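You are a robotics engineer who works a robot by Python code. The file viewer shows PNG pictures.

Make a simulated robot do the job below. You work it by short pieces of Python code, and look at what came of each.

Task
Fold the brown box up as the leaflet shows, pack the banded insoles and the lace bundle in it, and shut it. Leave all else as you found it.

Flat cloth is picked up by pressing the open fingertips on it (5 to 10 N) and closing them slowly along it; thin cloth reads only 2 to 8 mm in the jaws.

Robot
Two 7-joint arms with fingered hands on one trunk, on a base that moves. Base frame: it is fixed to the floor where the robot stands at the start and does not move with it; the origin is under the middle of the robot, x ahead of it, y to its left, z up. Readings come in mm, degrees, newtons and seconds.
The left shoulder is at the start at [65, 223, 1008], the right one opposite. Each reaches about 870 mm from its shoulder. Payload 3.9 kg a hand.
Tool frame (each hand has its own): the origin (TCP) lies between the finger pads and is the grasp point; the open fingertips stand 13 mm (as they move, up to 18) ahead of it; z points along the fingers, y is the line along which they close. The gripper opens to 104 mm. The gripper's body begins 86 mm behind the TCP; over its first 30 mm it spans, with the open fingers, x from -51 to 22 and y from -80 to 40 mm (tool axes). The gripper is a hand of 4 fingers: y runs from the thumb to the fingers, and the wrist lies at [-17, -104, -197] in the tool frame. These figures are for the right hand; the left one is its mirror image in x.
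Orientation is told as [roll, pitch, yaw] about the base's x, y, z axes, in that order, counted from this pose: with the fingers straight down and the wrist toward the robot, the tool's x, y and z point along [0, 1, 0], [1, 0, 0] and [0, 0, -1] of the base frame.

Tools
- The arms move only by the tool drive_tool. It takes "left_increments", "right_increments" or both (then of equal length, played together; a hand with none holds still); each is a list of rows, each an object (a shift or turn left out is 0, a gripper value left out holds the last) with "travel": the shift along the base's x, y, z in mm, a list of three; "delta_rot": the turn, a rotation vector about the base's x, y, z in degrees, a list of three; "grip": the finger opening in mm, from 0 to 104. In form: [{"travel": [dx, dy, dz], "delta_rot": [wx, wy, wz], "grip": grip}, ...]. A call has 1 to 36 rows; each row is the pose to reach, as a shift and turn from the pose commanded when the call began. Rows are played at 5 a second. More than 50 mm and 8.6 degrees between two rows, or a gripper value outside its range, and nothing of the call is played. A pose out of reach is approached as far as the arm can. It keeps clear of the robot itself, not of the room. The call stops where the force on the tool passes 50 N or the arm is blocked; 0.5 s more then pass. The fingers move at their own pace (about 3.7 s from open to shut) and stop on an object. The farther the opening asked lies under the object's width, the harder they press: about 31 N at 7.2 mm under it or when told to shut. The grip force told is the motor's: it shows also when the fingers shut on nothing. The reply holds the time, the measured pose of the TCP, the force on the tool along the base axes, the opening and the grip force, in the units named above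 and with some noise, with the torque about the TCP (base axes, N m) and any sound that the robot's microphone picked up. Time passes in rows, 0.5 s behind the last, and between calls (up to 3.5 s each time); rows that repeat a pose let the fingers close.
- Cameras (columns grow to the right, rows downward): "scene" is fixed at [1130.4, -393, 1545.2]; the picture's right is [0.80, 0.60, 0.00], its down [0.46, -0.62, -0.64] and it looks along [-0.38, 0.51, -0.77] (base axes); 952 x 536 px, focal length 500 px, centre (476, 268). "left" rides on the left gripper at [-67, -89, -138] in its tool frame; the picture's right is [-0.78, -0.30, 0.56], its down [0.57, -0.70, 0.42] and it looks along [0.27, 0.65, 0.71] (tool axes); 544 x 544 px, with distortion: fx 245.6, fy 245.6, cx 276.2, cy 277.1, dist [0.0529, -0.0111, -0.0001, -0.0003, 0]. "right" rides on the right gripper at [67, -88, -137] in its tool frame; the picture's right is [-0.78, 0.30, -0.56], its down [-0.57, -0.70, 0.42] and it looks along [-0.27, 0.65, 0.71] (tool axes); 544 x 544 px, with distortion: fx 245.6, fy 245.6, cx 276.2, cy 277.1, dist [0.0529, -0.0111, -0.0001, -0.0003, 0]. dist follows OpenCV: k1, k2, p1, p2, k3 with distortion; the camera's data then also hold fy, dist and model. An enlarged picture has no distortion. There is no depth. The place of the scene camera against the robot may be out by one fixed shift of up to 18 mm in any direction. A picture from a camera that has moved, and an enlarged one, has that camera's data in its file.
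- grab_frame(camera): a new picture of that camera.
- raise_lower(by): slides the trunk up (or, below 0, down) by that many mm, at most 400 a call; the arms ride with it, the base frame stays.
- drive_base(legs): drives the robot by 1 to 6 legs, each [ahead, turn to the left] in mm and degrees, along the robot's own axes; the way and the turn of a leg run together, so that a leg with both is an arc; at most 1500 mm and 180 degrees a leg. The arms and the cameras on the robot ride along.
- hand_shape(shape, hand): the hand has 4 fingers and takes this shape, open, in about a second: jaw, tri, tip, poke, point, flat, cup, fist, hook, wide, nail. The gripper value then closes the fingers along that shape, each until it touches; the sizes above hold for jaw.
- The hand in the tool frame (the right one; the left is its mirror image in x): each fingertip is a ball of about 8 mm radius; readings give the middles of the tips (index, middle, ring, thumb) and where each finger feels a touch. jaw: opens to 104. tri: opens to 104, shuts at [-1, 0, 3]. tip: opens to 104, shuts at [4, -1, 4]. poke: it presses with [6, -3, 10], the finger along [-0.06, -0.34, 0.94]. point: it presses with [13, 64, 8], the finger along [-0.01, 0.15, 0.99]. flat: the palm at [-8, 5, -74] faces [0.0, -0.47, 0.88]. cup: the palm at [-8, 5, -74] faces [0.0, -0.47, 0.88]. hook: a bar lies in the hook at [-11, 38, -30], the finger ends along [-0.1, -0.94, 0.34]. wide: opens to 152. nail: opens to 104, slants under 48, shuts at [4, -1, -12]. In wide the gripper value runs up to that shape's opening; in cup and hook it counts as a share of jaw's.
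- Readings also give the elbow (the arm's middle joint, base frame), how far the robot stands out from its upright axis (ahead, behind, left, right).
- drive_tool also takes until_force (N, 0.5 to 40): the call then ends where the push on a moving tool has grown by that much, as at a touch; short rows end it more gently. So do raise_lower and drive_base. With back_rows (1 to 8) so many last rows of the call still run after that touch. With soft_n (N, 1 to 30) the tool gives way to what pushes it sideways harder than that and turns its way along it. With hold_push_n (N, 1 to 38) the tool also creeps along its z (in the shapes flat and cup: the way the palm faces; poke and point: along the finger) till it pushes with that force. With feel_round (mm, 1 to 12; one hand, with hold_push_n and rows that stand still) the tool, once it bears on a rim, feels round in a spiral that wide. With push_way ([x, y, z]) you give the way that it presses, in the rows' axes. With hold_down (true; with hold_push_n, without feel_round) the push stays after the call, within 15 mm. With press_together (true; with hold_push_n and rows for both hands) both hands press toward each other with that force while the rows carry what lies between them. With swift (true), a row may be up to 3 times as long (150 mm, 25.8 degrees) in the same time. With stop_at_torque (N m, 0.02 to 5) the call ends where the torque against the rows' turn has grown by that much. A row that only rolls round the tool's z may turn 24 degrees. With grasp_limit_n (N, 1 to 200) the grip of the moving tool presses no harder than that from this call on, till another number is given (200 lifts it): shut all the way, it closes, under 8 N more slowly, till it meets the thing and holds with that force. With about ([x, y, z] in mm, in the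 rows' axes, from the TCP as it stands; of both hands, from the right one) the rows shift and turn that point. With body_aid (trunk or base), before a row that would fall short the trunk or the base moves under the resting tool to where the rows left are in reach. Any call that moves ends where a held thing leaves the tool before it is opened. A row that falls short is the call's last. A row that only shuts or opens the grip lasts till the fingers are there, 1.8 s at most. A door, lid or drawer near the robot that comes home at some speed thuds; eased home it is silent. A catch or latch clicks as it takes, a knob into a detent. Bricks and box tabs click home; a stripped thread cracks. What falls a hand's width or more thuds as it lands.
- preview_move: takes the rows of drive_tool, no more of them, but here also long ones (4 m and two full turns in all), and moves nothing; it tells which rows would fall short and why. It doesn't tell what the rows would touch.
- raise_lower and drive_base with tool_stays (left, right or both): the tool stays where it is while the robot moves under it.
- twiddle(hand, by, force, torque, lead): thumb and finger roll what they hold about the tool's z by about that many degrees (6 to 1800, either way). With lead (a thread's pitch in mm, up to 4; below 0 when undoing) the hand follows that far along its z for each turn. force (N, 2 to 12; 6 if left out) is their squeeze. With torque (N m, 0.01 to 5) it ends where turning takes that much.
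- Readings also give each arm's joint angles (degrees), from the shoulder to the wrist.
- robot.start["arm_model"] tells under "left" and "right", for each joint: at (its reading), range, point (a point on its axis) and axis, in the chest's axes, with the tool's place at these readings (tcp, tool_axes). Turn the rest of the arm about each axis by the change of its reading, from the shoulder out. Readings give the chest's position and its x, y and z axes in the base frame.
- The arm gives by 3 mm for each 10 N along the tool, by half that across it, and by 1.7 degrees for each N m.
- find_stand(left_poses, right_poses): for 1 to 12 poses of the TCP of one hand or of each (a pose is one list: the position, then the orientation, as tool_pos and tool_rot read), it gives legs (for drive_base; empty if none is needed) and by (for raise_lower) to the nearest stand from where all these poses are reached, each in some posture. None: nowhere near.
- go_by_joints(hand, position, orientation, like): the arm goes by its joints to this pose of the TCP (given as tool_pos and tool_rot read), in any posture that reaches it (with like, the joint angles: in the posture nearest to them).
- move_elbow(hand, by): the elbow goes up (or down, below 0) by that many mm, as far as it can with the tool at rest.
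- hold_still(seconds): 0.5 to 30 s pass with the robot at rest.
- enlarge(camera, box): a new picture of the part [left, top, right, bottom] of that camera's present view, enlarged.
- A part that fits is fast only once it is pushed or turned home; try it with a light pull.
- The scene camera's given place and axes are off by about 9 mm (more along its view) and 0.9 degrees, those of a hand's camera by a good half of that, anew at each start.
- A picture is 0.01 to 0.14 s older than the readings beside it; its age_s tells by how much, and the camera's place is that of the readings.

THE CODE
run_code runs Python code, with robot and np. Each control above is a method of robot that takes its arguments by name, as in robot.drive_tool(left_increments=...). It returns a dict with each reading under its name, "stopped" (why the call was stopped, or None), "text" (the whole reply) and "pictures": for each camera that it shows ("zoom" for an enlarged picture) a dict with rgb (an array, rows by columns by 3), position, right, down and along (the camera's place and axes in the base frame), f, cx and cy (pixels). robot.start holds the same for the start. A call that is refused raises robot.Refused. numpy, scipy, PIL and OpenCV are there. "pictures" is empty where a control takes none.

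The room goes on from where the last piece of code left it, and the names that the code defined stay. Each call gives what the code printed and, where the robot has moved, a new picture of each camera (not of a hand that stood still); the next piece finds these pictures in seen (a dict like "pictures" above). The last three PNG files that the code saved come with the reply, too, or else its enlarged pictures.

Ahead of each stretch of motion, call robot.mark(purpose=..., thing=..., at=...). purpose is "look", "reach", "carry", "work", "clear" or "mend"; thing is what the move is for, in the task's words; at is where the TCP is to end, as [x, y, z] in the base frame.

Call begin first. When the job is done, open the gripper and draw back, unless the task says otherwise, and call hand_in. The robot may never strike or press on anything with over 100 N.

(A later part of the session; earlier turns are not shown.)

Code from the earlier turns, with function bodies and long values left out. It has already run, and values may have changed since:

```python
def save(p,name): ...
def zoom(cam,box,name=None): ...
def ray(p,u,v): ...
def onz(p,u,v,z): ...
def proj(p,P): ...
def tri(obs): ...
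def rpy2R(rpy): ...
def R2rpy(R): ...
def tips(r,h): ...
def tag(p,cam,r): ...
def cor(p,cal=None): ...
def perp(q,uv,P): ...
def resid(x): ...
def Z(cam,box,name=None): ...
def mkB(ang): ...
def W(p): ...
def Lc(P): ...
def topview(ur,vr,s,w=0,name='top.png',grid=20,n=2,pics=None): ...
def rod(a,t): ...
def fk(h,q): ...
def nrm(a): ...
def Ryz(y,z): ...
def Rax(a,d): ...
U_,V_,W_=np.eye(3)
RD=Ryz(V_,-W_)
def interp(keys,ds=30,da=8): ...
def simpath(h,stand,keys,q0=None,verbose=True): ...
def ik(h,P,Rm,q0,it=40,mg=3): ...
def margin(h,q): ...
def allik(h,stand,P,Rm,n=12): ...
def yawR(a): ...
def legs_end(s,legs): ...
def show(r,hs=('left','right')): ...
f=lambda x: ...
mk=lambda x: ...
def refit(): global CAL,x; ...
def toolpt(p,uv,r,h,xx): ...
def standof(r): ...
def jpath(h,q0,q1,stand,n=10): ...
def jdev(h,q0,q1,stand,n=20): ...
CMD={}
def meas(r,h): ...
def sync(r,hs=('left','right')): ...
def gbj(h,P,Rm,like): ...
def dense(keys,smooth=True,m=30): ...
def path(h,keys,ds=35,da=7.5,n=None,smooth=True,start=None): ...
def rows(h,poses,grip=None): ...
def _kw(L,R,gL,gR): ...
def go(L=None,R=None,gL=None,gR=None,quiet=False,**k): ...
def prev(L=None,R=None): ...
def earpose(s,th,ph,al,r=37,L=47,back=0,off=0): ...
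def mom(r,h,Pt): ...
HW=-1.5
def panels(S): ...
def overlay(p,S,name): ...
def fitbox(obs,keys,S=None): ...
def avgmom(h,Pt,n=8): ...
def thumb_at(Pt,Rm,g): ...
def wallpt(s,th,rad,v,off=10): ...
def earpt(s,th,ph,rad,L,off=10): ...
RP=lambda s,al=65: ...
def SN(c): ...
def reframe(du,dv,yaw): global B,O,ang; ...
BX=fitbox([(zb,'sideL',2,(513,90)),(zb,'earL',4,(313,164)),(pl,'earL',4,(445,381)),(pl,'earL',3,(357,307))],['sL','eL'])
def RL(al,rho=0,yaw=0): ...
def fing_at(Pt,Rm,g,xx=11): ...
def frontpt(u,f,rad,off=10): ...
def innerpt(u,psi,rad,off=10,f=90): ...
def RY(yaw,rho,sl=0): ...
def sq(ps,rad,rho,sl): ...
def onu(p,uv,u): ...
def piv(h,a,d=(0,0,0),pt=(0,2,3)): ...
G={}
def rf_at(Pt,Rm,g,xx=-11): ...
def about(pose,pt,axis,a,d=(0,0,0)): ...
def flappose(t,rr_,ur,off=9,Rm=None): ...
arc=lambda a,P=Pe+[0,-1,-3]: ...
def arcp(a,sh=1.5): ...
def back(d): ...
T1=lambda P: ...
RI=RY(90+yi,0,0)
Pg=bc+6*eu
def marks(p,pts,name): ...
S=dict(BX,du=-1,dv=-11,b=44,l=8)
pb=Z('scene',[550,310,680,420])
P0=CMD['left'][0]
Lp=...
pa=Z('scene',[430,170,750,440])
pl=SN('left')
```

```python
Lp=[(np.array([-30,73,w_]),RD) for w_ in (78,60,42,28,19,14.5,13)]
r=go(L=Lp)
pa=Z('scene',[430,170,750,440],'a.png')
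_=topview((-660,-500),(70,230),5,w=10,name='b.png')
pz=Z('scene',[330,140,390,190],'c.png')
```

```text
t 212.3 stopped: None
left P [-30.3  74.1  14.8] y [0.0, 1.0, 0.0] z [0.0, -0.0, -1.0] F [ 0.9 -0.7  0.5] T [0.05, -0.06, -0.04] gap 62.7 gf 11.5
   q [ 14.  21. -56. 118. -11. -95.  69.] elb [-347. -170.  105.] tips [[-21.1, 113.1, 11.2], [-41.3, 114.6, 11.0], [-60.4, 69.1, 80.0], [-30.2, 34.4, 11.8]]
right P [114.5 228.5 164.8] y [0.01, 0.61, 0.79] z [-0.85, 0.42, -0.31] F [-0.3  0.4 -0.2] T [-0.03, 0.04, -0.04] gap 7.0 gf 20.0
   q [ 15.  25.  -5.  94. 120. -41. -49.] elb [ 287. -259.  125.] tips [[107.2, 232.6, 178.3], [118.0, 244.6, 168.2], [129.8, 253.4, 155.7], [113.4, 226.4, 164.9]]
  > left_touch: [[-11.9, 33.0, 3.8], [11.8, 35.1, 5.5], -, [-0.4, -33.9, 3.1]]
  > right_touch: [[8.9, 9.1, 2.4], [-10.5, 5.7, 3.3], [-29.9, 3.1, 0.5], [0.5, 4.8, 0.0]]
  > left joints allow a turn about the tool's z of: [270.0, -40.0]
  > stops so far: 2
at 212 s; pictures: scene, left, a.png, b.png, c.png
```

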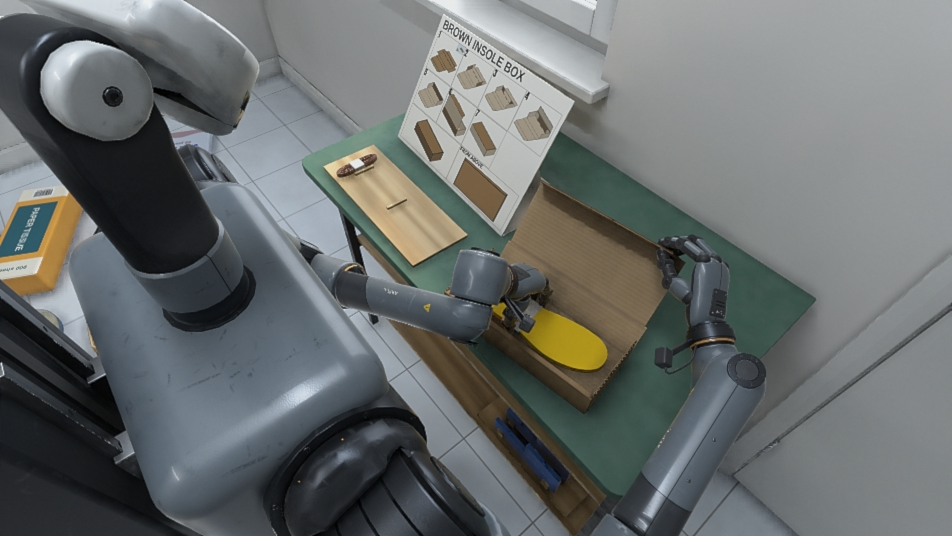

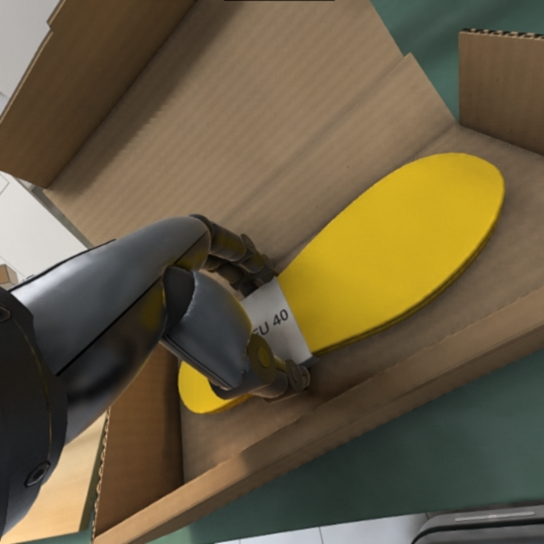

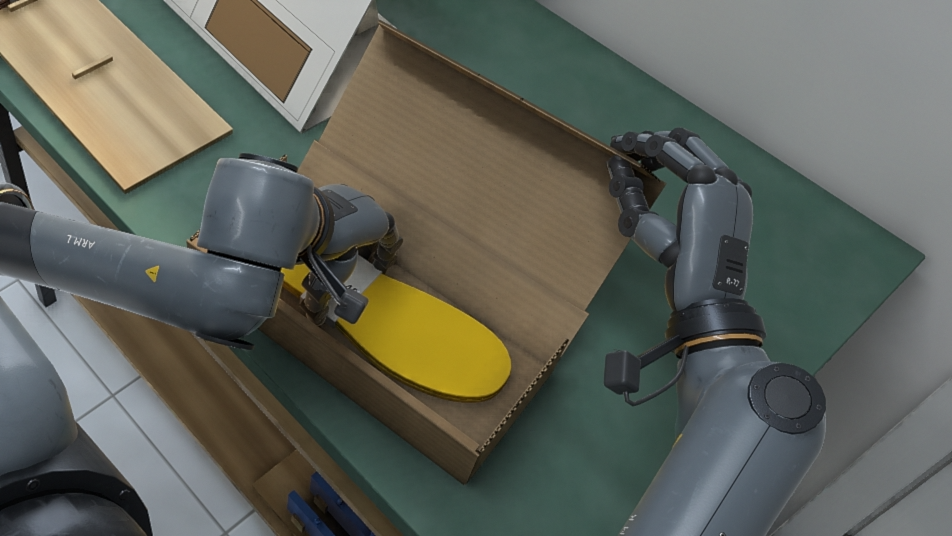

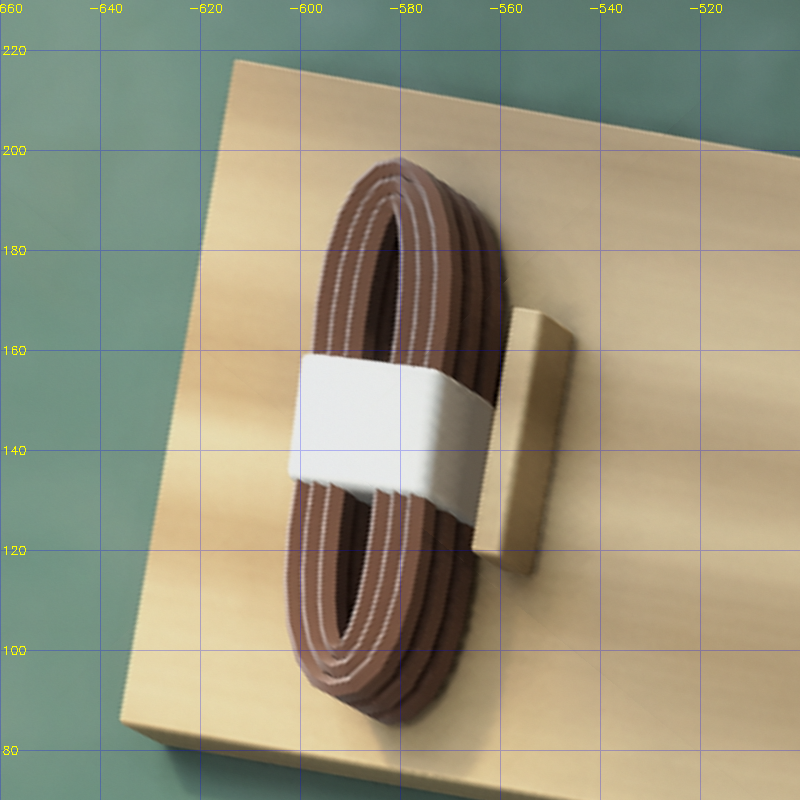

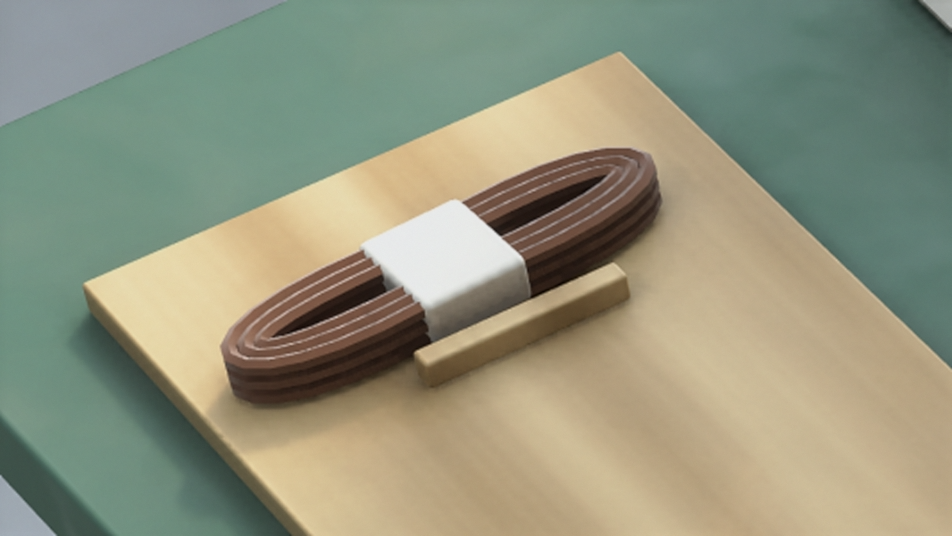

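```python
lc=np.array([-580.5,140.3,17.]);print(np.mean([Lc(G[k]) for k in('lnl','lnr','lfr','lfl')],0))
el=Rax(W_,-6.9)@U_;tl=np.radians(9.5)
RLc=Ryz(el*np.cos(tl)+W_*np.sin(tl),el*np.sin(tl)-W_*np.cos(tl))
robot.mark(purpose='clear',thing='banded insoles',at=W([-30,73,60]).tolist())
r=go(L=[(np.array([-30,73,12.]),RD)]*3,gL=[68,74,80],quiet=True)
Lp=path('left',[(np.array([-32,73,65.]),RD),(np.array([-90,78,104.]),Rax(W_,-8)@RD),(np.array([-470,128,104.]),Rax(W_,12)@RLc),(lc+[0,0,36],RLc)],ds=38,da=7)
print(len(Lp),[np.round(p[0]).tolist() for p in Lp]);txt=robot.preview_move(**_kw(Lp,None,None,None))['text'];print(txt)
if 'every row is in reach' in txt:
    robot.mark(purpose='reach',thing='lace bundle',at=W(lc+[0,0,3]).tolist())
    r=go(L=Lp,gL=[80,80,80]+list(np.linspace(76,46,10)))
    pa=Z('scene',[430,170,750,440]); overlay(pa,BX,'a.png')
    pl=Z('left',[170,230,370,430],'b.png')
    pg=Z('scene',[310,110,410,200],'c.png')
```

```text
[-578.2  139.9   18. ]
19 [[-30.0, 73.0, 31.0], [-33.0, 73.0, 68.0], [-58.0, 75.0, 94.0], [-93.0, 78.0, 104.0], [-124.0, 82.0, 104.0], [-156.0, 85.0, 104.0], [-190.0, 90.0, 104.0], [-224.0, 94.0, 104.0], [-258.0, 99.0, 104.0], [-293.0, 104.0, 104.0], [-328.0, 109.0, 104.0], [-363.0, 114.0, 104.0], [-398.0, 119.0, 104.0], [-431.0, 123.0, 104.0], [-464.0, 127.0, 104.0], [-500.0, 131.0, 98.0], [-533.0, 135.0, 82.0], [-565.0, 139.0, 63.0], [-580.0, 140.0, 53.0]]
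every row is in reach
left fingertips at the last pose, as now bent (base frame): [[425.0, 158.0, 821.0], [432.0, 179.0, 821.0], [373.0, 211.0, 869.0], [335.0, 189.0, 806.0]]
t 218.5 stopped: None
left P [-580.8  141.    54. ] y [0.98, -0.12, 0.17] z [0.17, -0.02, -0.99] F [ 0.1 -0.2  0.3] T [-0.01, 0.01, 0.01] gap 45.1 gf 0.0
   q [  26.   66.   -2.   44.  102. -112. -111.] elb [-516. -115.  281.] tips [[-551.1, 126.9, 55.1], [-548.7, 148.1, 56.2], [-593.2, 172.8, 105.5], [-612.3, 144.1, 46.2]]
right P [114.2 228.5 165. ] y [0.01, 0.61, 0.79] z [-0.85, 0.42, -0.31] F [-0.1  0.1  0.2] T [-0.02, 0.05, -0.03] gap 7.6 gf 19.8
   q [ 15.  25.  -5.  94. 120. -41. -49.] elb [ 286. -261.  126.] tips [[106.9, 232.6, 178.5], [117.7, 244.7, 168.4], [129.3, 255.9, 157.2], [114.2, 226.0, 165.4]]
  > right_touch: [[8.5, 9.1, 3.2], [-10.9, 5.3, 2.2], -, [0.8, 5.7, 0.6]]
  > left joints allow a turn about the tool's z of: [10.0, -260.0]
  > stops so far: 2
at 219 s; pictures: scene, left, a.png, b.png, c.png
```

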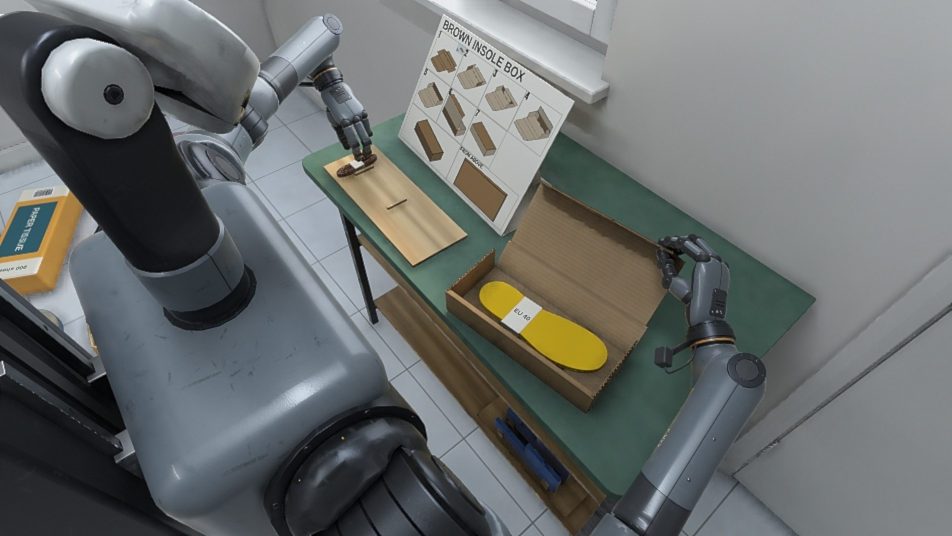

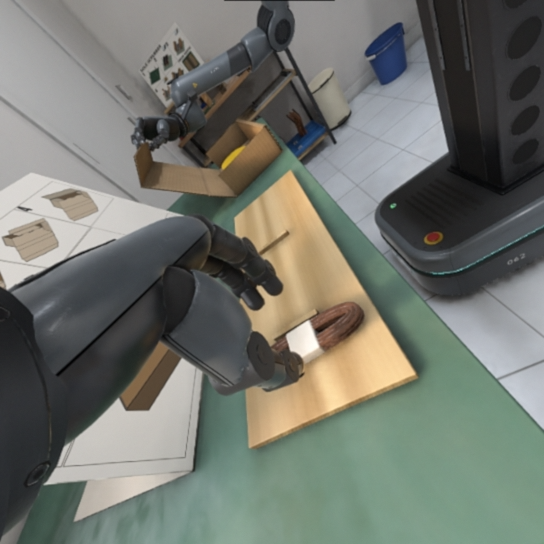

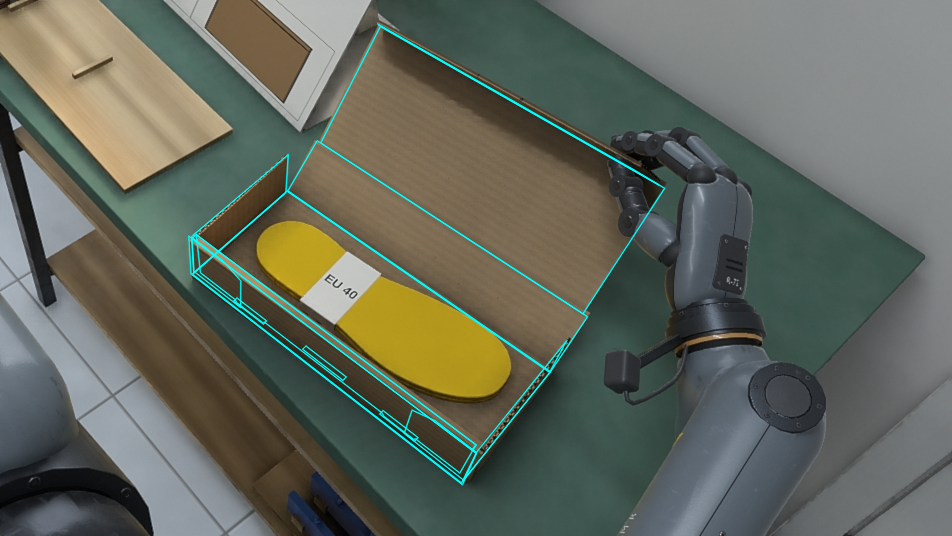

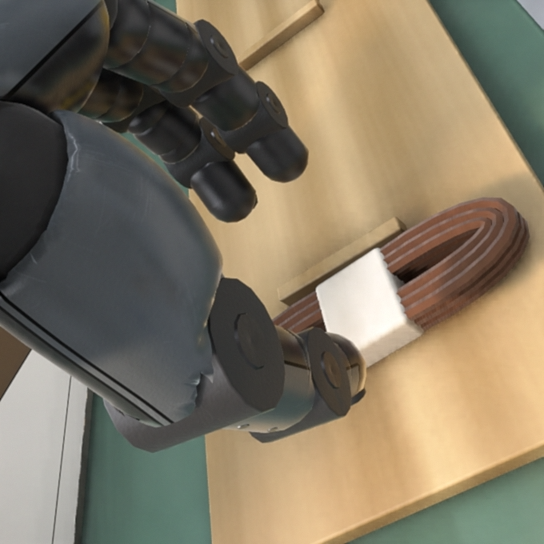

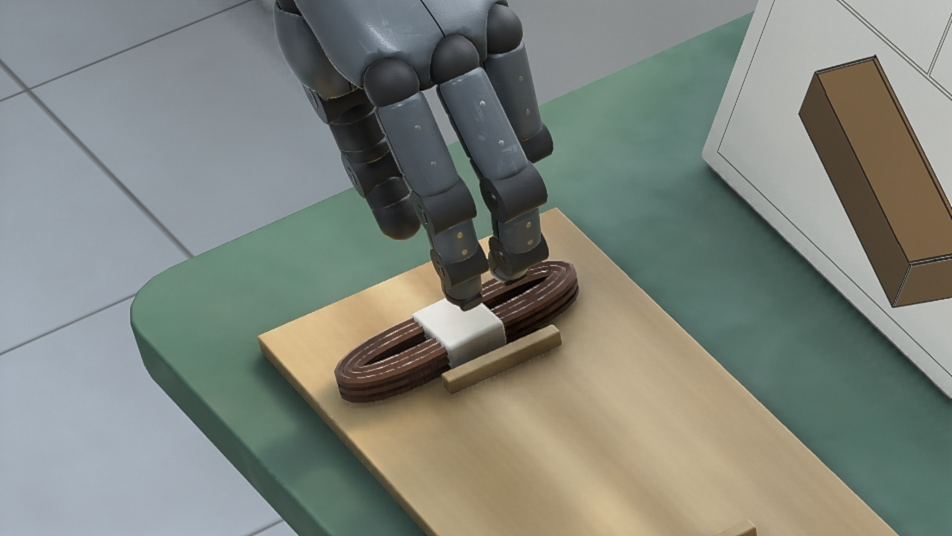

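```python
for n_,a_,b_ in[('nr',(378,249),(448,349)),('nl',(407,320),(413,317)),('fr',(317,288),(502,322)),('rail nr',(393,217),(448,381)),('rail fl',(283,299),(551,325)),('idx',(283,158),(464,292)),('mid',(231,196),(508,263))]:
    P,e=tri([(cor(pl),*a_),(cor(pg),*b_)]);print(n_,np.round(Lc(P),1),np.round(e,1))
pf=SN('left')
P,e=tri([(cor(pf),416,375),(cor(pg),258,336)]);print('board',np.round(Lc(P),1),np.round(e,1))
print(Lc(tips(r,'left')))
```

```text
nr [-568.1  126.5   16.9] [0.3 0.3]
nl [-593.8  129.8   16.2] [0.5 0.5]
fr [-564.9  150.5   17.2] [0.6 0.6]
rail nr [-558.1  117.6   12.6] [0. 0.]
rail fl [-554.8  165.7   12.1] [0.7 0.7]
idx [-549.8  128.    54. ] [0.3 0.3]
mid [-548.9  148.4   55.6] [0.2 0.2]
board [-641.8   88.7    5. ] [0.4 0.4]
[[-551.1  126.9   55.1]
 [-548.7  148.1   56.2]
 [-593.2  172.8  105.5]
 [-612.3  144.1   46.2]]
at 219 s; pictures: none, as the robot has not moved
```

```python
lc=np.array([-579.4,140.2,0.])
def Rl(d): 
    a=np.radians(d);return Ryz(el*np.cos(a)+W_*np.sin(a),el*np.sin(a)-W_*np.cos(a))
seq=[(0,49,8,45),(-2,39,5,45),(-5,29,2.5,45),(-8,25.5,1.5,45),(-11,24.8,1.5,42),(-12,23.8,1.5,38),(-12,22,1.5,34),(-12,19.5,1.5,30),(-12,17.8,1.5,30),(-12,17.8,1.5,16)]
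Lp=[(lc+s*el+w_*W_,Rl(d)) for s,w_,d,g in seq]
r=go(L=Lp,gL=[s[3] for s in seq],grasp_limit_n=10)
pl=Z('left',[190,220,390,420],'b.png')
pg=Z('scene',[310,110,410,200],'c.png')
```

```text
t 221.2 stopped: None
left P [-591.8  141.4   19.9] y [0.99, -0.12, 0.03] z [0.03, -0.0, -1.0] F [-0.2 -0.1  0. ] T [-0.01, 0.02, 0.01] gap 28.4 gf 9.8
   q [  22.   65.   -4.   49.   97. -105. -111.] elb [-519. -126.  271.] tips [[-570.9, 129.9, 15.9], [-567.9, 149.7, 16.5], [-595.5, 171.7, 83.3], [-611.1, 143.5, 17.3]]
right P [114.5 228.6 165.1] y [0.01, 0.61, 0.8] z [-0.85, 0.42, -0.31] F [-0.6 -0.6  0.8] T [-0.07, 0.04, -0.05] gap 7.6 gf 20.4
   q [ 15.  25.  -5.  94. 120. -41. -49.] elb [ 286. -261.  126.] tips [[107.2, 232.6, 178.6], [118.0, 244.7, 168.5], [128.8, 255.9, 156.6], [114.5, 226.1, 165.5]]
  > left_touch: [[-8.8, 16.4, 3.1], [10.6, 16.3, 3.1], -, [-0.1, -14.5, 3.7]]
  > right_touch: [[9.1, 9.4, 3.2], [-9.8, 6.0, 1.5], [-29.3, 3.2, 0.8], [1.0, 5.7, 0.5]]
  > left joints allow a turn about the tool's z of: [70.0, -260.0]
  > stops so far: 2
at 221 s; pictures: scene, left, b.png, c.png
```

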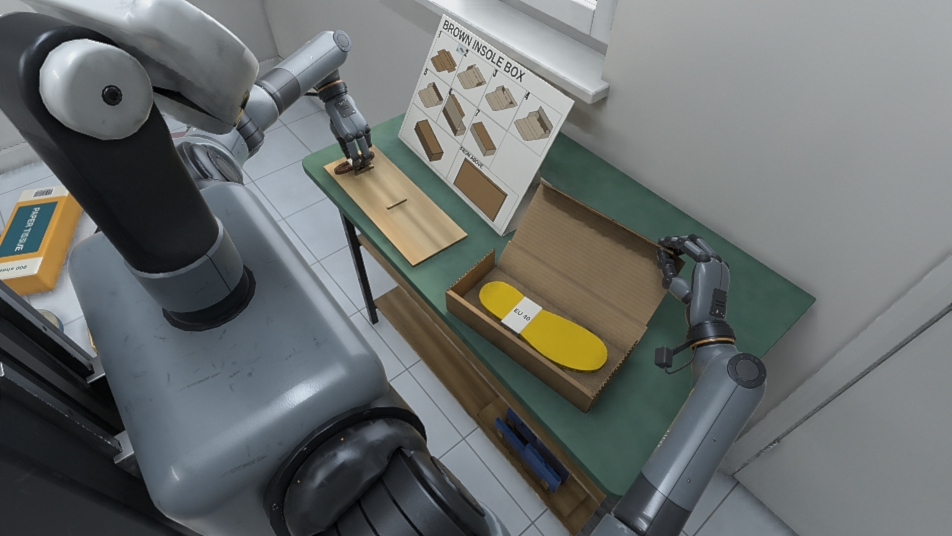

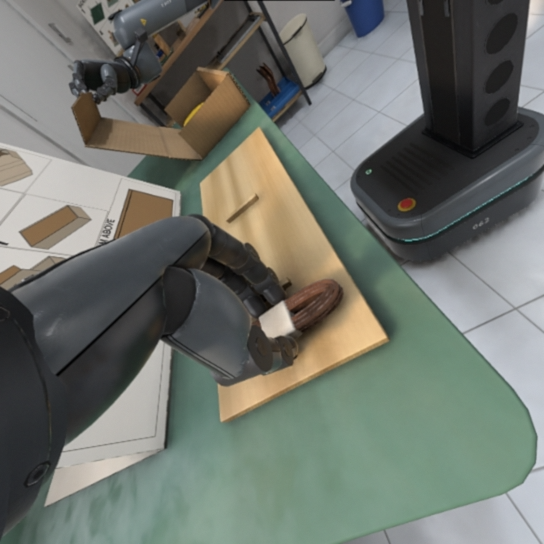

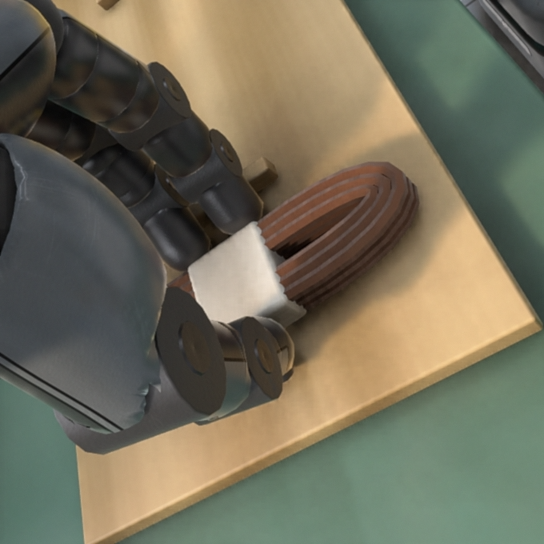

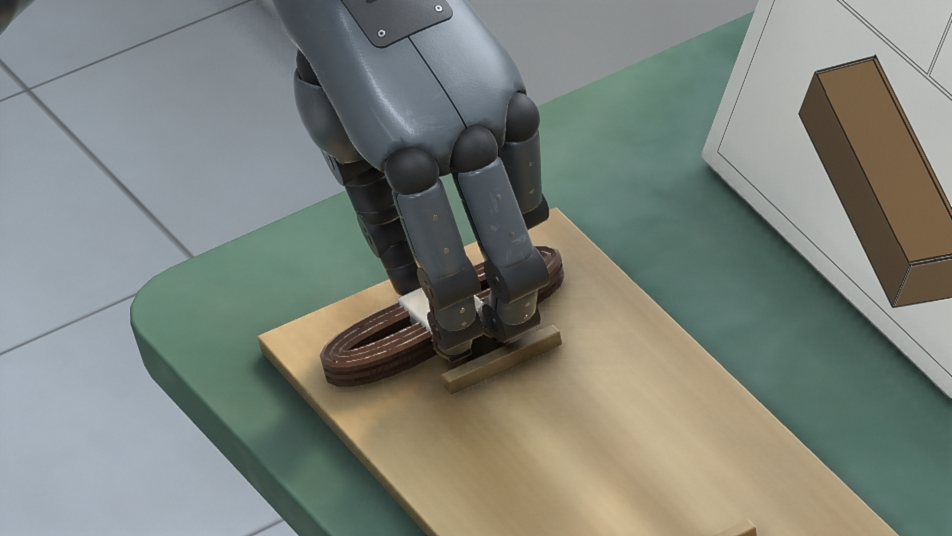

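```python
P0,R0=CMD['left']
Lp0=[(P0+[-0.5,0,4],R0),(P0+[-1,0,13],R0),(P0+[0,0,28],R0)]
Lp=Lp0+path('left',[(P0+[25,-4,60],Rax(W_,3)@R0),(np.array([-460,122,100.]),Rax(W_,20)@R0),(np.array([-90,82,108.]),Rax(W_,-12)@RD),(np.array([20,76,90.]),RD),(np.array([42,76,50.]),RD)],ds=34,da=6,start=Lp0[-1])
print(len(Lp),[np.round(p[0]).tolist() for p in Lp]);txt=robot.preview_move(**_kw(Lp,None,None,None))['text'];print(txt)
if 'every row is in reach' in txt:
    robot.mark(purpose='carry',thing='lace bundle',at=W([42,76,27]).tolist())
    r=go(L=Lp)
    pa=Z('scene',[430,170,750,440]); overlay(pa,BX,'a.png')
    pl=Z('left',[190,220,390,420],'b.png')
```

```text
25 [[-592.0, 142.0, 22.0], [-592.0, 142.0, 31.0], [-591.0, 142.0, 46.0], [-583.0, 140.0, 60.0], [-560.0, 137.0, 81.0], [-529.0, 132.0, 90.0], [-498.0, 127.0, 96.0], [-465.0, 123.0, 100.0], [-433.0, 119.0, 101.0], [-401.0, 114.0, 102.0], [-369.0, 110.0, 104.0], [-336.0, 106.0, 105.0], [-304.0, 103.0, 105.0], [-272.0, 99.0, 106.0], [-240.0, 95.0, 107.0], [-207.0, 92.0, 107.0], [-175.0, 89.0, 108.0], [-142.0, 86.0, 108.0], [-110.0, 83.0, 108.0], [-78.0, 81.0, 108.0], [-45.0, 79.0, 105.0], [-13.0, 77.0, 100.0], [18.0, 76.0, 91.0], [37.0, 76.0, 65.0], [42.0, 76.0, 50.0]]
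every row is in reach
left fingertips at the last pose, as now bent (base frame): [[1007.0, 76.0, 810.0], [987.0, 78.0, 810.0], [965.0, 53.0, 877.0], [994.0, 35.0, 812.0]]
t 226.9 stopped: None
left P [42.4 78.4 51.8] y [-0.0, 1.0, -0.0] z [0.0, 0.0, -1.0] F [ 0.3 -0.9 -0.1] T [0.04, 0.02, 0.02] gap 27.9 gf 9.6
   q [  28.   12.  -59.  110.   -6. -103.   74.] elb [-286. -118.  124.] tips [[51.4, 100.4, 47.1], [31.9, 100.3, 49.3], [12.6, 73.2, 115.3], [42.6, 58.9, 49.8]]
right P [114.7 228.6 165.1] y [0.01, 0.61, 0.8] z [-0.85, 0.42, -0.31] F [-0.2 -0.3 -0.7] T [-0.03, 0.02, -0.06] gap 7.0 gf 19.9
   q [ 15.  25.  -5.  94. 120. -41. -49.] elb [ 286. -261.  126.] tips [[107.5, 232.6, 178.6], [118.2, 244.7, 168.5], [128.5, 254.9, 156.9], [113.4, 226.8, 165.3]]
  > left_touch: [[-8.7, 16.7, 3.1], [11.8, 16.0, 3.6], -, [0.1, -13.4, 3.2]]
  > right_touch: [[9.7, 8.9, 3.4], [-10.0, 6.2, 1.3], [-29.4, 3.8, 0.4], [1.4, 4.7, -0.1]]
  > left joints allow a turn about the tool's z of: [270.0, -20.0]
  > stops so far: 2
at 227 s; pictures: scene, left, a.png, b.png
```

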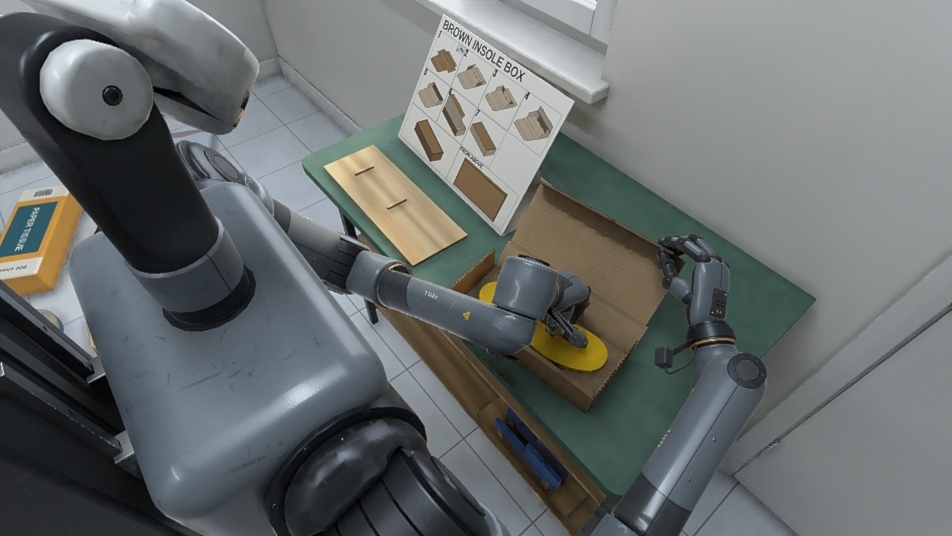

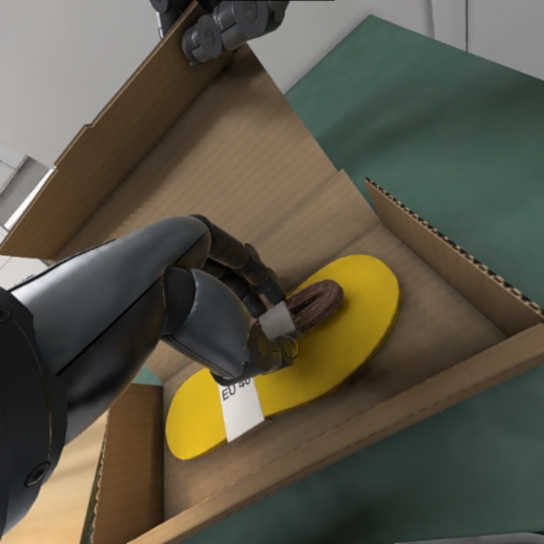

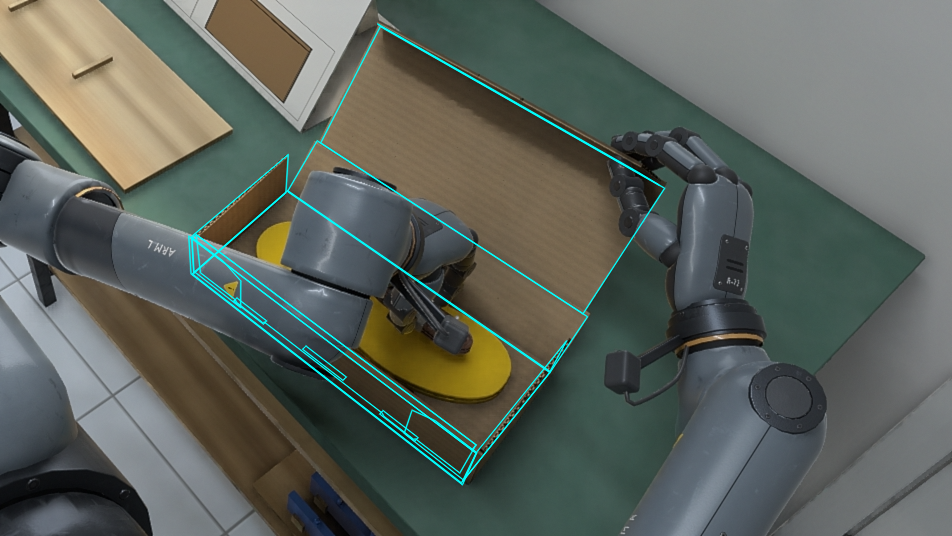

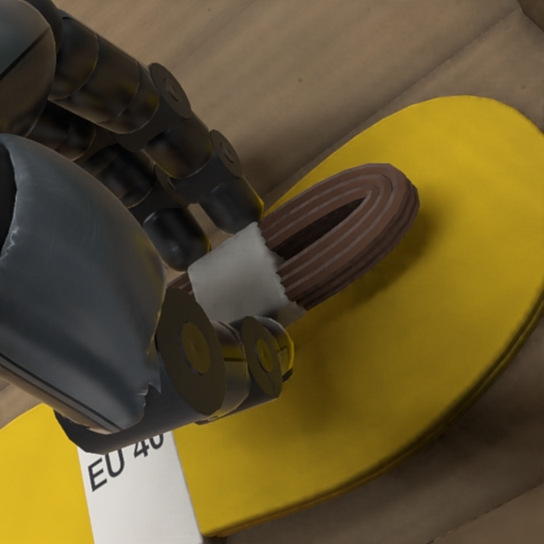

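```python
Lp=[(np.array([44,75,w_]),RD) for w_ in (44,38,33,30,28,26,24.5,23)]
r=go(L=Lp,until_force=2.5)
pl=Z('left',[190,220,390,420],'b.png')
```

```text
t 229.3 stopped: stopped in row 8 (left hand): the force on the tool changed by as much as was asked; the commanded pose now lies on the row's line, as far along as the tool got
left P [42.7 75.5 27.8] y [0.0, 1.0, 0.0] z [0.0, -0.0, -1.0] F [-0.7  0.4  1. ] T [0.05, -0.02, 0.0] gap 28.0 gf 10.2
   q [ 26.  13. -61. 108.  -8. -99.  76.] elb [-290. -126.  117.] tips [[51.7, 97.5, 23.1], [32.2, 97.4, 25.3], [12.8, 70.3, 91.3], [42.8, 56.0, 25.8]]
right P [114.3 228.6 164.8] y [0.01, 0.61, 0.79] z [-0.85, 0.42, -0.31] F [ 0.6  0.4 -0.4] T [-0.12, 0.08, -0.04] gap 8.2 gf 20.7
   q [ 15.  25.  -5.  94. 120. -41. -49.] elb [ 286. -261.  126.] tips [[107.1, 232.6, 178.3], [117.8, 244.7, 168.2], [128.1, 254.8, 156.6], [114.4, 226.1, 165.7]]
  > left_touch: [[-8.3, 15.5, 4.2], [10.9, 16.3, 3.2], -, [-0.6, -14.2, 2.3]]
  > right_touch: [[9.3, 9.7, 3.1], [-9.8, 5.8, 1.8], -, [1.5, 5.3, 0.3]]
  > left joints allow a turn about the tool's z of: [270.0, -30.0]
  > stops so far: 2
  > stopped in row 8 (left hand): the force on the tool changed by as much as was asked; the commanded pose now lies on the row's line, as far along as the tool got
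at 229 s; pictures: scene, left, b.png
```

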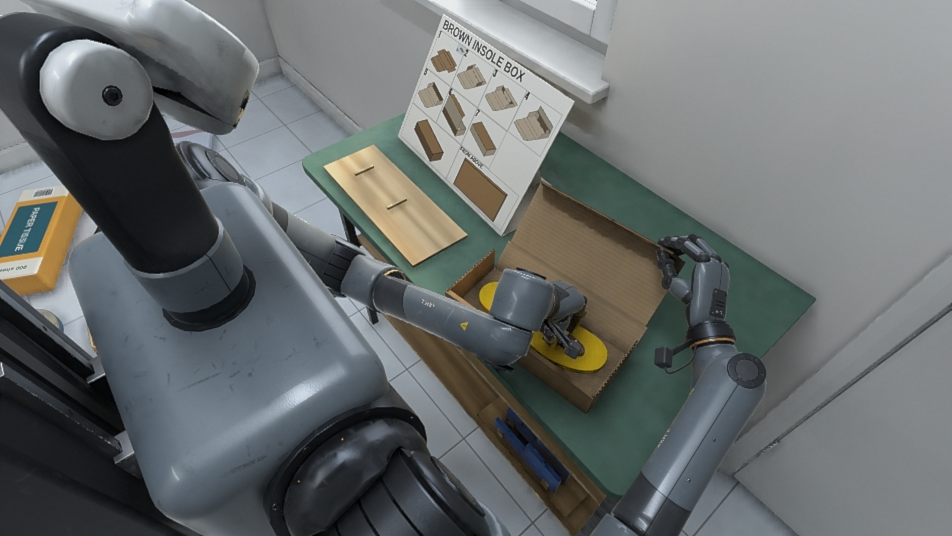

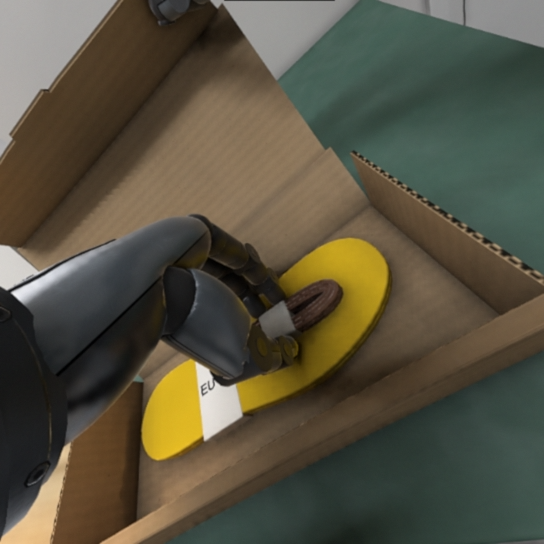

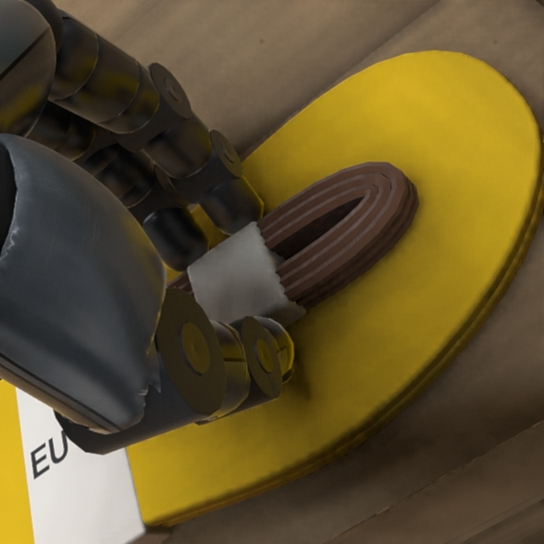

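```python
def ev(a): a=np.radians(a);return np.array([0,np.cos(a),np.sin(a)])
def corner(b,ph,u=0): return np.array([u,135.5,HW])+59.2*ev(b)+127.6*ev(ph)
UR=25
def cpose(b,ph,rp,th,g,off=9.5):
    C=corner(b,ph,UR);p2=max(ph,90);F=C-rp*ev(p2)+off*ev(p2-90);Rm=Rax(U_,th)@RD
    return F-Rm@np.array([0,g/2+7.7,3.7]),Rm
def cthumb(b,ph,t,rp,rt,ot=9.5):
    C=corner(b,ph,UR);F=C-rp*ev(ph)+9.5*ev(ph-90);T=C+rt*ev(ph+t)+ot*ev(ph+t-90);d=F-T
    return np.degrees(np.arctan2(d[2],d[1]))+1.3,np.linalg.norm(d)-16.4,F,T,C+57*ev(ph+t)
for s in[(70,125,80,20,38,13),(68,135,82,22,33,10),(66,143,87,24,29,9.5),(66,151,92,26,26,9.5),(67,161,92,27,22,9.5)]:
    th,g,F,T,tp=cthumb(*s);print(s,round(th,1),round(g,1),np.round(F[1:]),np.round(T[1:]),'tip',np.round(tp[1:]))
K=[cpose(44,53,16,0,80,15),cpose(58,70,16,0,80),cpose(72,90,16,0,80),cpose(72,110,18,0,76),cpose(70,125,20,-5,55),cpose(68,135,22,0,45),cpose(66,151,26,12,38),cpose(67,161,27,15,35),cpose(90,180,25,0,50)]
RLp=RD;PLp=np.array([-90,2,47.])
st=np.array(standof(r))
for dz in(0,120):
    print('dz',dz);s_=st+[0,0,dz,0]
    simpath('right',s_,[CMD['right']]+[(P+[0,30,0],Rm) for P,Rm in K],q0=r['right_joint angles'])
    simpath('left',s_,[CMD['left'],(PLp+[0,0,40],RLp),(PLp,RLp),(PLp+[0,30,0],RLp),(PLp+[-30,0,40],Rax(U_,20)@RLp),(PLp+[-160,-30,80],Rax(U_,20)@RLp)],q0=r['left_joint angles'])
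```

```text
(70, 125, 80, 20, 38, 13) -5.1 43.2 [102. 148.] [ 43. 154.] tip [ 31. 135.]
(68, 135, 82, 22, 33, 10) 4.5 38.3 [ 90. 135.] [ 35. 132.] tip [ 22. 109.]
(66, 143, 87, 24, 29, 9.5) 11.6 35.2 [ 83. 123.] [ 32. 113.] tip [21. 86.]
(66, 151, 92, 26, 26, 9.5) 18.3 33.4 [ 75. 110.] [28. 96.] tip [22. 64.]
(67, 161, 92, 27, 22, 9.5) 24.0 31.4 [67. 95.] [22. 76.] tip [21. 40.]
dz 0
r [113. 228. 168.] q [ 15.  23.  -3.  94. 116. -43. -47.] err 0 0 max 0 elb [ 274. -258.  121.] wr [289.  93. 136.]
r [ 25. 252. 129.] q [ 48.  21. -44.  94.  23. -84.  48.] err 0 0 max 0 elb [ 242. -114.  209.] wr [ 42. 148. 326.]
r [ 25. 202. 156.] q [ 47.  28. -46. 108.  27. -90.  54.] err 0 0 max 0 elb [ 274. -124.  215.] wr [ 42.  98. 353.]
r [ 25. 146. 170.] q [ 49.  38. -51. 122.  32. -93.  65.] err 0 0 max 0 elb [ 317. -136.  241.] wr [ 42.  41. 367.]
r [ 25. 110. 165.] q [ 52.  47. -58. 130.  35. -91.  73.] err 0 0 max 0 elb [ 346. -144.  270.] wr [ 42.   5. 361.]
r [ 25.  97. 154.] q [ 55.  49. -60. 130.  42. -91.  75.] err 0 0 max 0 elb [ 351. -140.  287.] wr [ 42.  10. 359.]
r [ 25.  90. 138.] q [ 53.  51. -65. 134.  33. -87.  79.] err 0 0 max 0 elb [ 360. -152.  282.] wr [ 42. -15. 335.]
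r [ 25.  78. 108.] q [ 44.  52. -72. 136.   7. -83.  83.] err 0 0 max 0 elb [ 367. -185.  247.] wr [ 42. -65. 279.]
r [25. 71. 92.] q [ 39.  51. -74. 135.  -2. -81.  84.] err 0 0 max 0 elb [ 366. -202.  230.] wr [ 42. -80. 255.]
r [25. 30. 71.] q [ 35.  48. -68. 138.  13. -89.  77.] err 0 0 max 0 elb [ 358. -210.  212.] wr [ 42. -74. 267.]
l [43. 76. 28.] q [ 25.  11. -60. 108.  -9. -99.  74.] err 0 0 max 0 elb [-286. -133.  115.] wr [ 26. -29. 224.]
l [-90.   2.  87.] q [-17.  -3. -49. 135. -40. -96.  33.] err 0 0 max 0 elb [-257. -343.   89.] wr [-107. -102.  284.]
l [-90.   2.  47.] q [-21.  -1. -48. 132. -40. -87.  36.] err 0 0 max 0 elb [-271. -365.   94.] wr [-107. -102.  244.]
l [-90.  32.  47.] q [-15.  -2. -43. 129. -35. -89.  35.] err 0 0 max 0 elb [-266. -334.   86.] wr [-107.  -72.  244.]
l [-120.    2.   87.] q [-32.  12. -52. 139. -56. -67.  47.] err 0 0 max 0 elb [-337. -416.  118.] wr [-137. -163.  236.]
l [-250.  -28.  127.] q [-63.   0. -36. 141. -66. -29.  46.] err 70 9 max 70 elb [-271. -531.  213.] wr [-214. -193.  194.]
dz 120
r [113. 228. 168.] q [ 17.   9.   8.  72. 113. -60. -66.] err 0 0 max 0 elb [ 215. -239.  227.] wr [289.  93. 136.]
r [ 25. 252. 129.] q [ 33.   5. -34.  80.   2. -72.  35.] err 0 0 max 0 elb [ 171. -168.  258.] wr [ 42. 148. 326.]
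r [ 25. 202. 156.] q [ 27.   9. -37.  96.   2. -80.  37.] err 0 0 max 0 elb [ 192. -196.  243.] wr [ 42.  98. 353.]
r [ 25. 146. 170.] q [ 20.  12. -40. 110.  -0. -86.  39.] err 0 0 max 0 elb [ 208. -231.  229.] wr [ 42.  41. 367.]
r [ 25. 110. 165.] q [ 15.  15. -43. 116.  -3. -87.  41.] err 0 0 max 0 elb [ 218. -259.  221.] wr [ 42.   5. 361.]
r [ 25.  97. 154.] q [ 15.  15. -43. 116.   1. -91.  41.] err 0 0 max 0 elb [ 218. -256.  222.] wr [ 42.  10. 359.]
r [ 25.  90. 138.] q [ 11.  17. -46. 117.  -5. -84.  43.] err 0 0 max 0 elb [ 228. -283.  217.] wr [ 42. -15. 335.]
r [ 25.  78. 108.] q [  1.  22. -51. 117. -22. -66.  51.] err 0 0 max 0 elb [ 243. -338.  214.] wr [ 42. -65. 279.]
r [25. 71. 92.] q [ -2.  23. -52. 115. -28. -60.  55.] err 0 0 max 0 elb [ 245. -356.  215.] wr [ 42. -80. 255.]
r [25. 30. 71.] q [ -2.  22. -51. 118. -14. -73.  48.] err 0 0 max 0 elb [ 240. -353.  213.] wr [ 42. -74. 267.]
l [43. 76. 28.] q [ 19.  12. -65.  92. -14. -82.  81.] err 0 0 max 0 elb [-296. -159.  223.] wr [ 26. -29. 224.]
l [-90.   2.  87.] q [ -4.  29. -57. 126. -23. -86.  70.] err 0 0 max 0 elb [-407. -264.  226.] wr [-107. -102.  283.]
l [-90.   2.  47.] q [ -7.  28. -57. 120. -26. -79.  71.] err 0 0 max 0 elb [-403. -279.  224.] wr [-107. -102.  243.]
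l [-90.  32.  47.] q [ -4.  26. -54. 117. -22. -78.  69.] err 0 0 max 0 elb [-394. -263.  220.] wr [-107.  -72.  243.]
l [-120.    2.   87.] q [-16.  35. -58. 123. -53. -69.  83.] err 0 0 max 0 elb [-441. -322.  247.] wr [-137. -163.  236.]
l [-250.  -28.  127.] q [-38.  65. -41. 140. -52. -58.  98.] err 0 0 max 0 elb [-549. -356.  385.] wr [-267. -193.  276.]
at 229 s; pictures: none, as the robot has not moved
```

```python
P0=CMD['left'][0].copy();CMD['left']=(P0,RD)
Lp=path('left',[(P0+[-2,-2,42],RD),(np.array([0,52,92.]),RD),(np.array([-75,6,92.]),RD),(np.array([-90,2,78.]),RD)],ds=26)
Lp=[(P0,RD)]*3+Lp
print([np.round(p[0]).tolist() for p in Lp]);txt=robot.preview_move(**_kw(Lp+[(PLp,RD)],None,None,None))['text'];print(txt)
if 'every row is in reach' in txt:
    robot.mark(purpose='clear',thing='lace bundle',at=W(P0+[0,0,40]).tolist())
    r=go(L=Lp[:3],gL=[33,38,42],quiet=True)
    robot.mark(purpose='reach',thing='front wall of the brown box',at=W(PLp).tolist())
    r=go(L=Lp[3:])
    pa=Z('scene',[430,170,750,440]); overlay(pa,BX,'a.png')
    pl=SN('left');overlay(pl,BX,'b.png')
```

```text
[[43.0, 76.0, 28.0], [43.0, 76.0, 28.0], [43.0, 76.0, 28.0], [43.0, 75.0, 41.0], [41.0, 74.0, 66.0], [27.0, 66.0, 84.0], [5.0, 55.0, 92.0], [-17.0, 41.0, 92.0], [-38.0, 27.0, 92.0], [-60.0, 13.0, 92.0], [-82.0, 4.0, 88.0], [-90.0, 2.0, 78.0]]
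every row is in reach
left fingertips at the last pose, as now bent (base frame): [[869.0, 15.0, 805.0], [849.0, 17.0, 806.0], [828.0, -9.0, 872.0], [856.0, -26.0, 807.0]]
t 233.7 stopped: None
left P [-90.2   2.5  76.4] y [0.0, 1.0, 0.0] z [0.0, -0.0, -1.0] F [-0.5 -0.4 -0.7] T [0.02, -0.01, -0.02] gap 41.6 gf 0.2
   q [   5.   28.  -56.  140.  -16. -106.   66.] elb [-391. -211.  108.] tips [[-81.0, 31.7, 72.1], [-100.4, 31.5, 72.4], [-120.4, -4.6, 130.8], [-89.4, -26.6, 73.7]]
right P [114.3 228.6 164.8] y [0.01, 0.61, 0.8] z [-0.85, 0.42, -0.31] F [-0.8 -0.2 -1. ] T [-0.01, 0.07, -0.03] gap 8.0 gf 20.0
   q [ 15.  25.  -5.  94. 120. -41. -49.] elb [ 286. -261.  126.] tips [[107.2, 233.0, 179.0], [117.8, 244.7, 168.2], [128.5, 255.7, 156.3], [114.2, 226.1, 165.3]]
  > right_touch: [[8.9, 8.5, 3.0], [-10.6, 6.1, 2.4], -, [2.0, 4.6, 0.1]]
  > left joints allow a turn about the tool's z of: [30.0, -30.0]
  > stops so far: 2
at 234 s; pictures: scene, left, a.png, b.png
```

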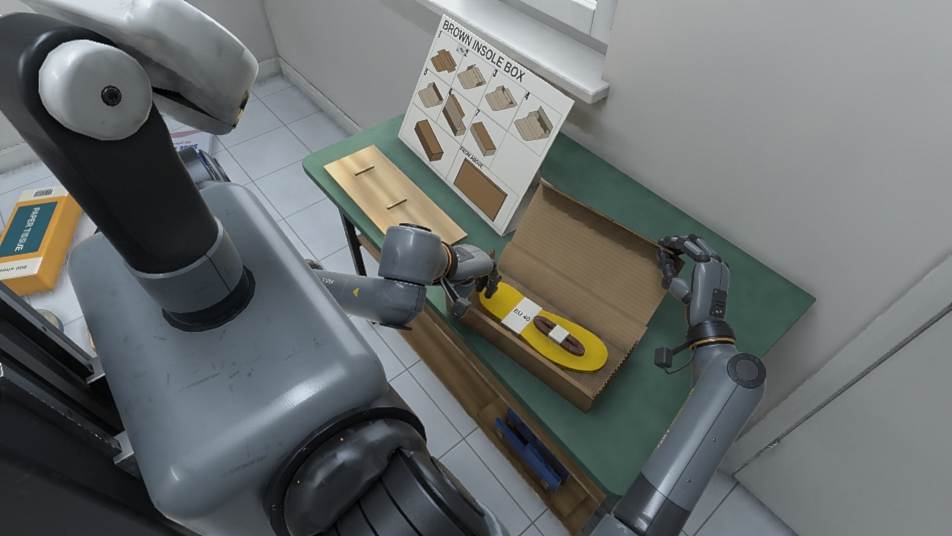

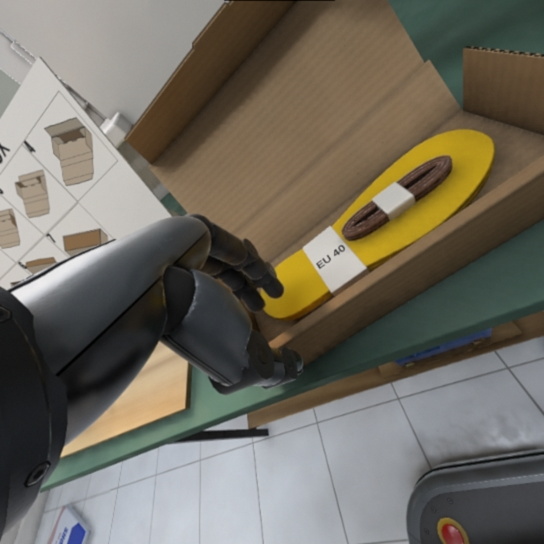

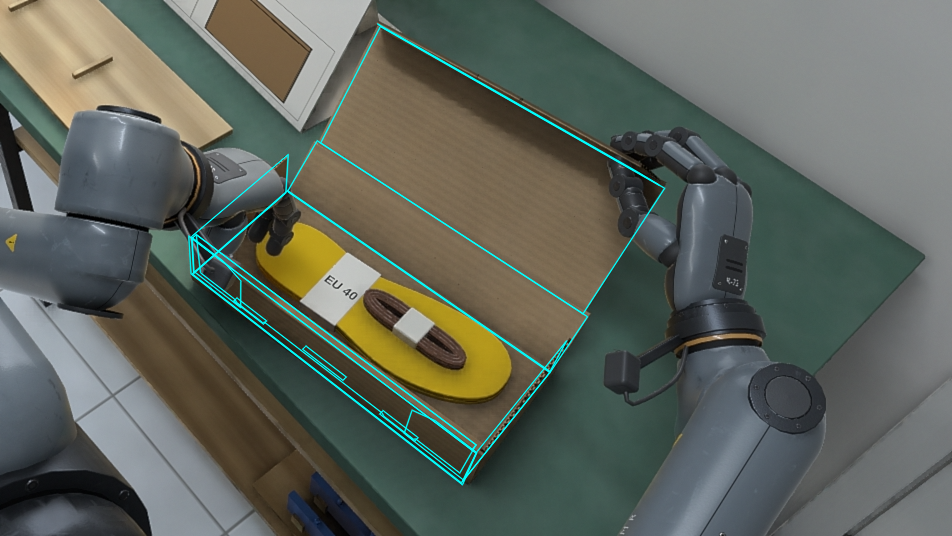

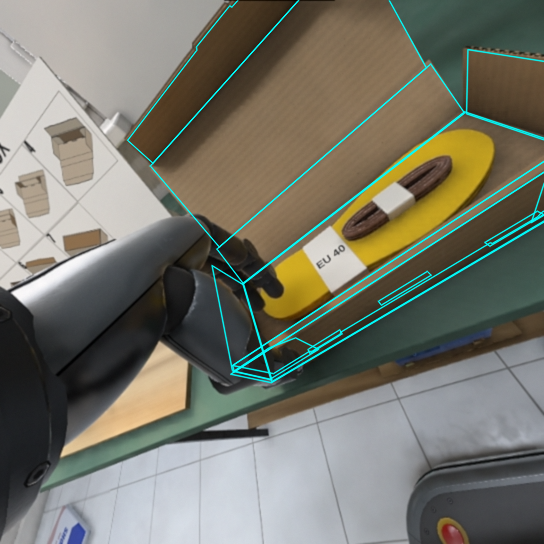

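```python
PLp=np.array([-92,1.5,49.])
Lp=path('left',[(PLp,RD)],n=5)
r=go(L=Lp+[Lp[-1]],gL=[37,32,27,23,19,0],grasp_limit_n=22)
pa=Z('scene',[430,170,750,440]); overlay(pa,BX,'a.png')
pb=Z('scene',[630,215,730,345]); overlay(pb,BX,'b.png')
pl=SN('left');overlay(pl,BX,'c.png')
```

```text
t 236.7 stopped: None
left P [-89.6   1.9  48.7] y [0.0, 1.0, 0.0] z [0.0, -0.0, -1.0] F [-0.1 -0.3 -0.1] T [0.02, 0.0, -0.01] gap 11.1 gf 21.7
   q [   1.   28.  -57.  138.  -19. -100.   66.] elb [-397. -231.  104.] tips [[-81.4, 13.4, 45.8], [-100.8, 13.1, 46.8], [-120.2, -5.5, 108.4], [-90.0, -7.0, 47.1]]
right P [114.5 228.5 165. ] y [0.01, 0.61, 0.8] z [-0.85, 0.42, -0.31] F [0.2 0.2 0.1] T [-0.03, 0.07, -0.03] gap 7.4 gf 20.1
   q [ 15.  25.  -5.  94. 120. -41. -49.] elb [ 286. -261.  126.] tips [[107.0, 232.5, 178.5], [118.0, 244.6, 168.4], [130.0, 254.6, 156.2], [115.1, 226.6, 165.8]]
  > left_touch: [[-7.5, 6.2, 2.9], [11.7, 5.5, 2.0], -, [0.4, -3.3, 0.7]]
  > right_touch: [[9.3, 10.1, 3.1], [-10.3, 5.7, 3.0], [-29.1, 3.5, -0.6], [0.8, 5.0, 0.4]]
  > left joints allow a turn about the tool's z of: [290.0, -40.0]
  > stops so far: 2
at 237 s; pictures: scene, left, a.png, b.png, c.png
```

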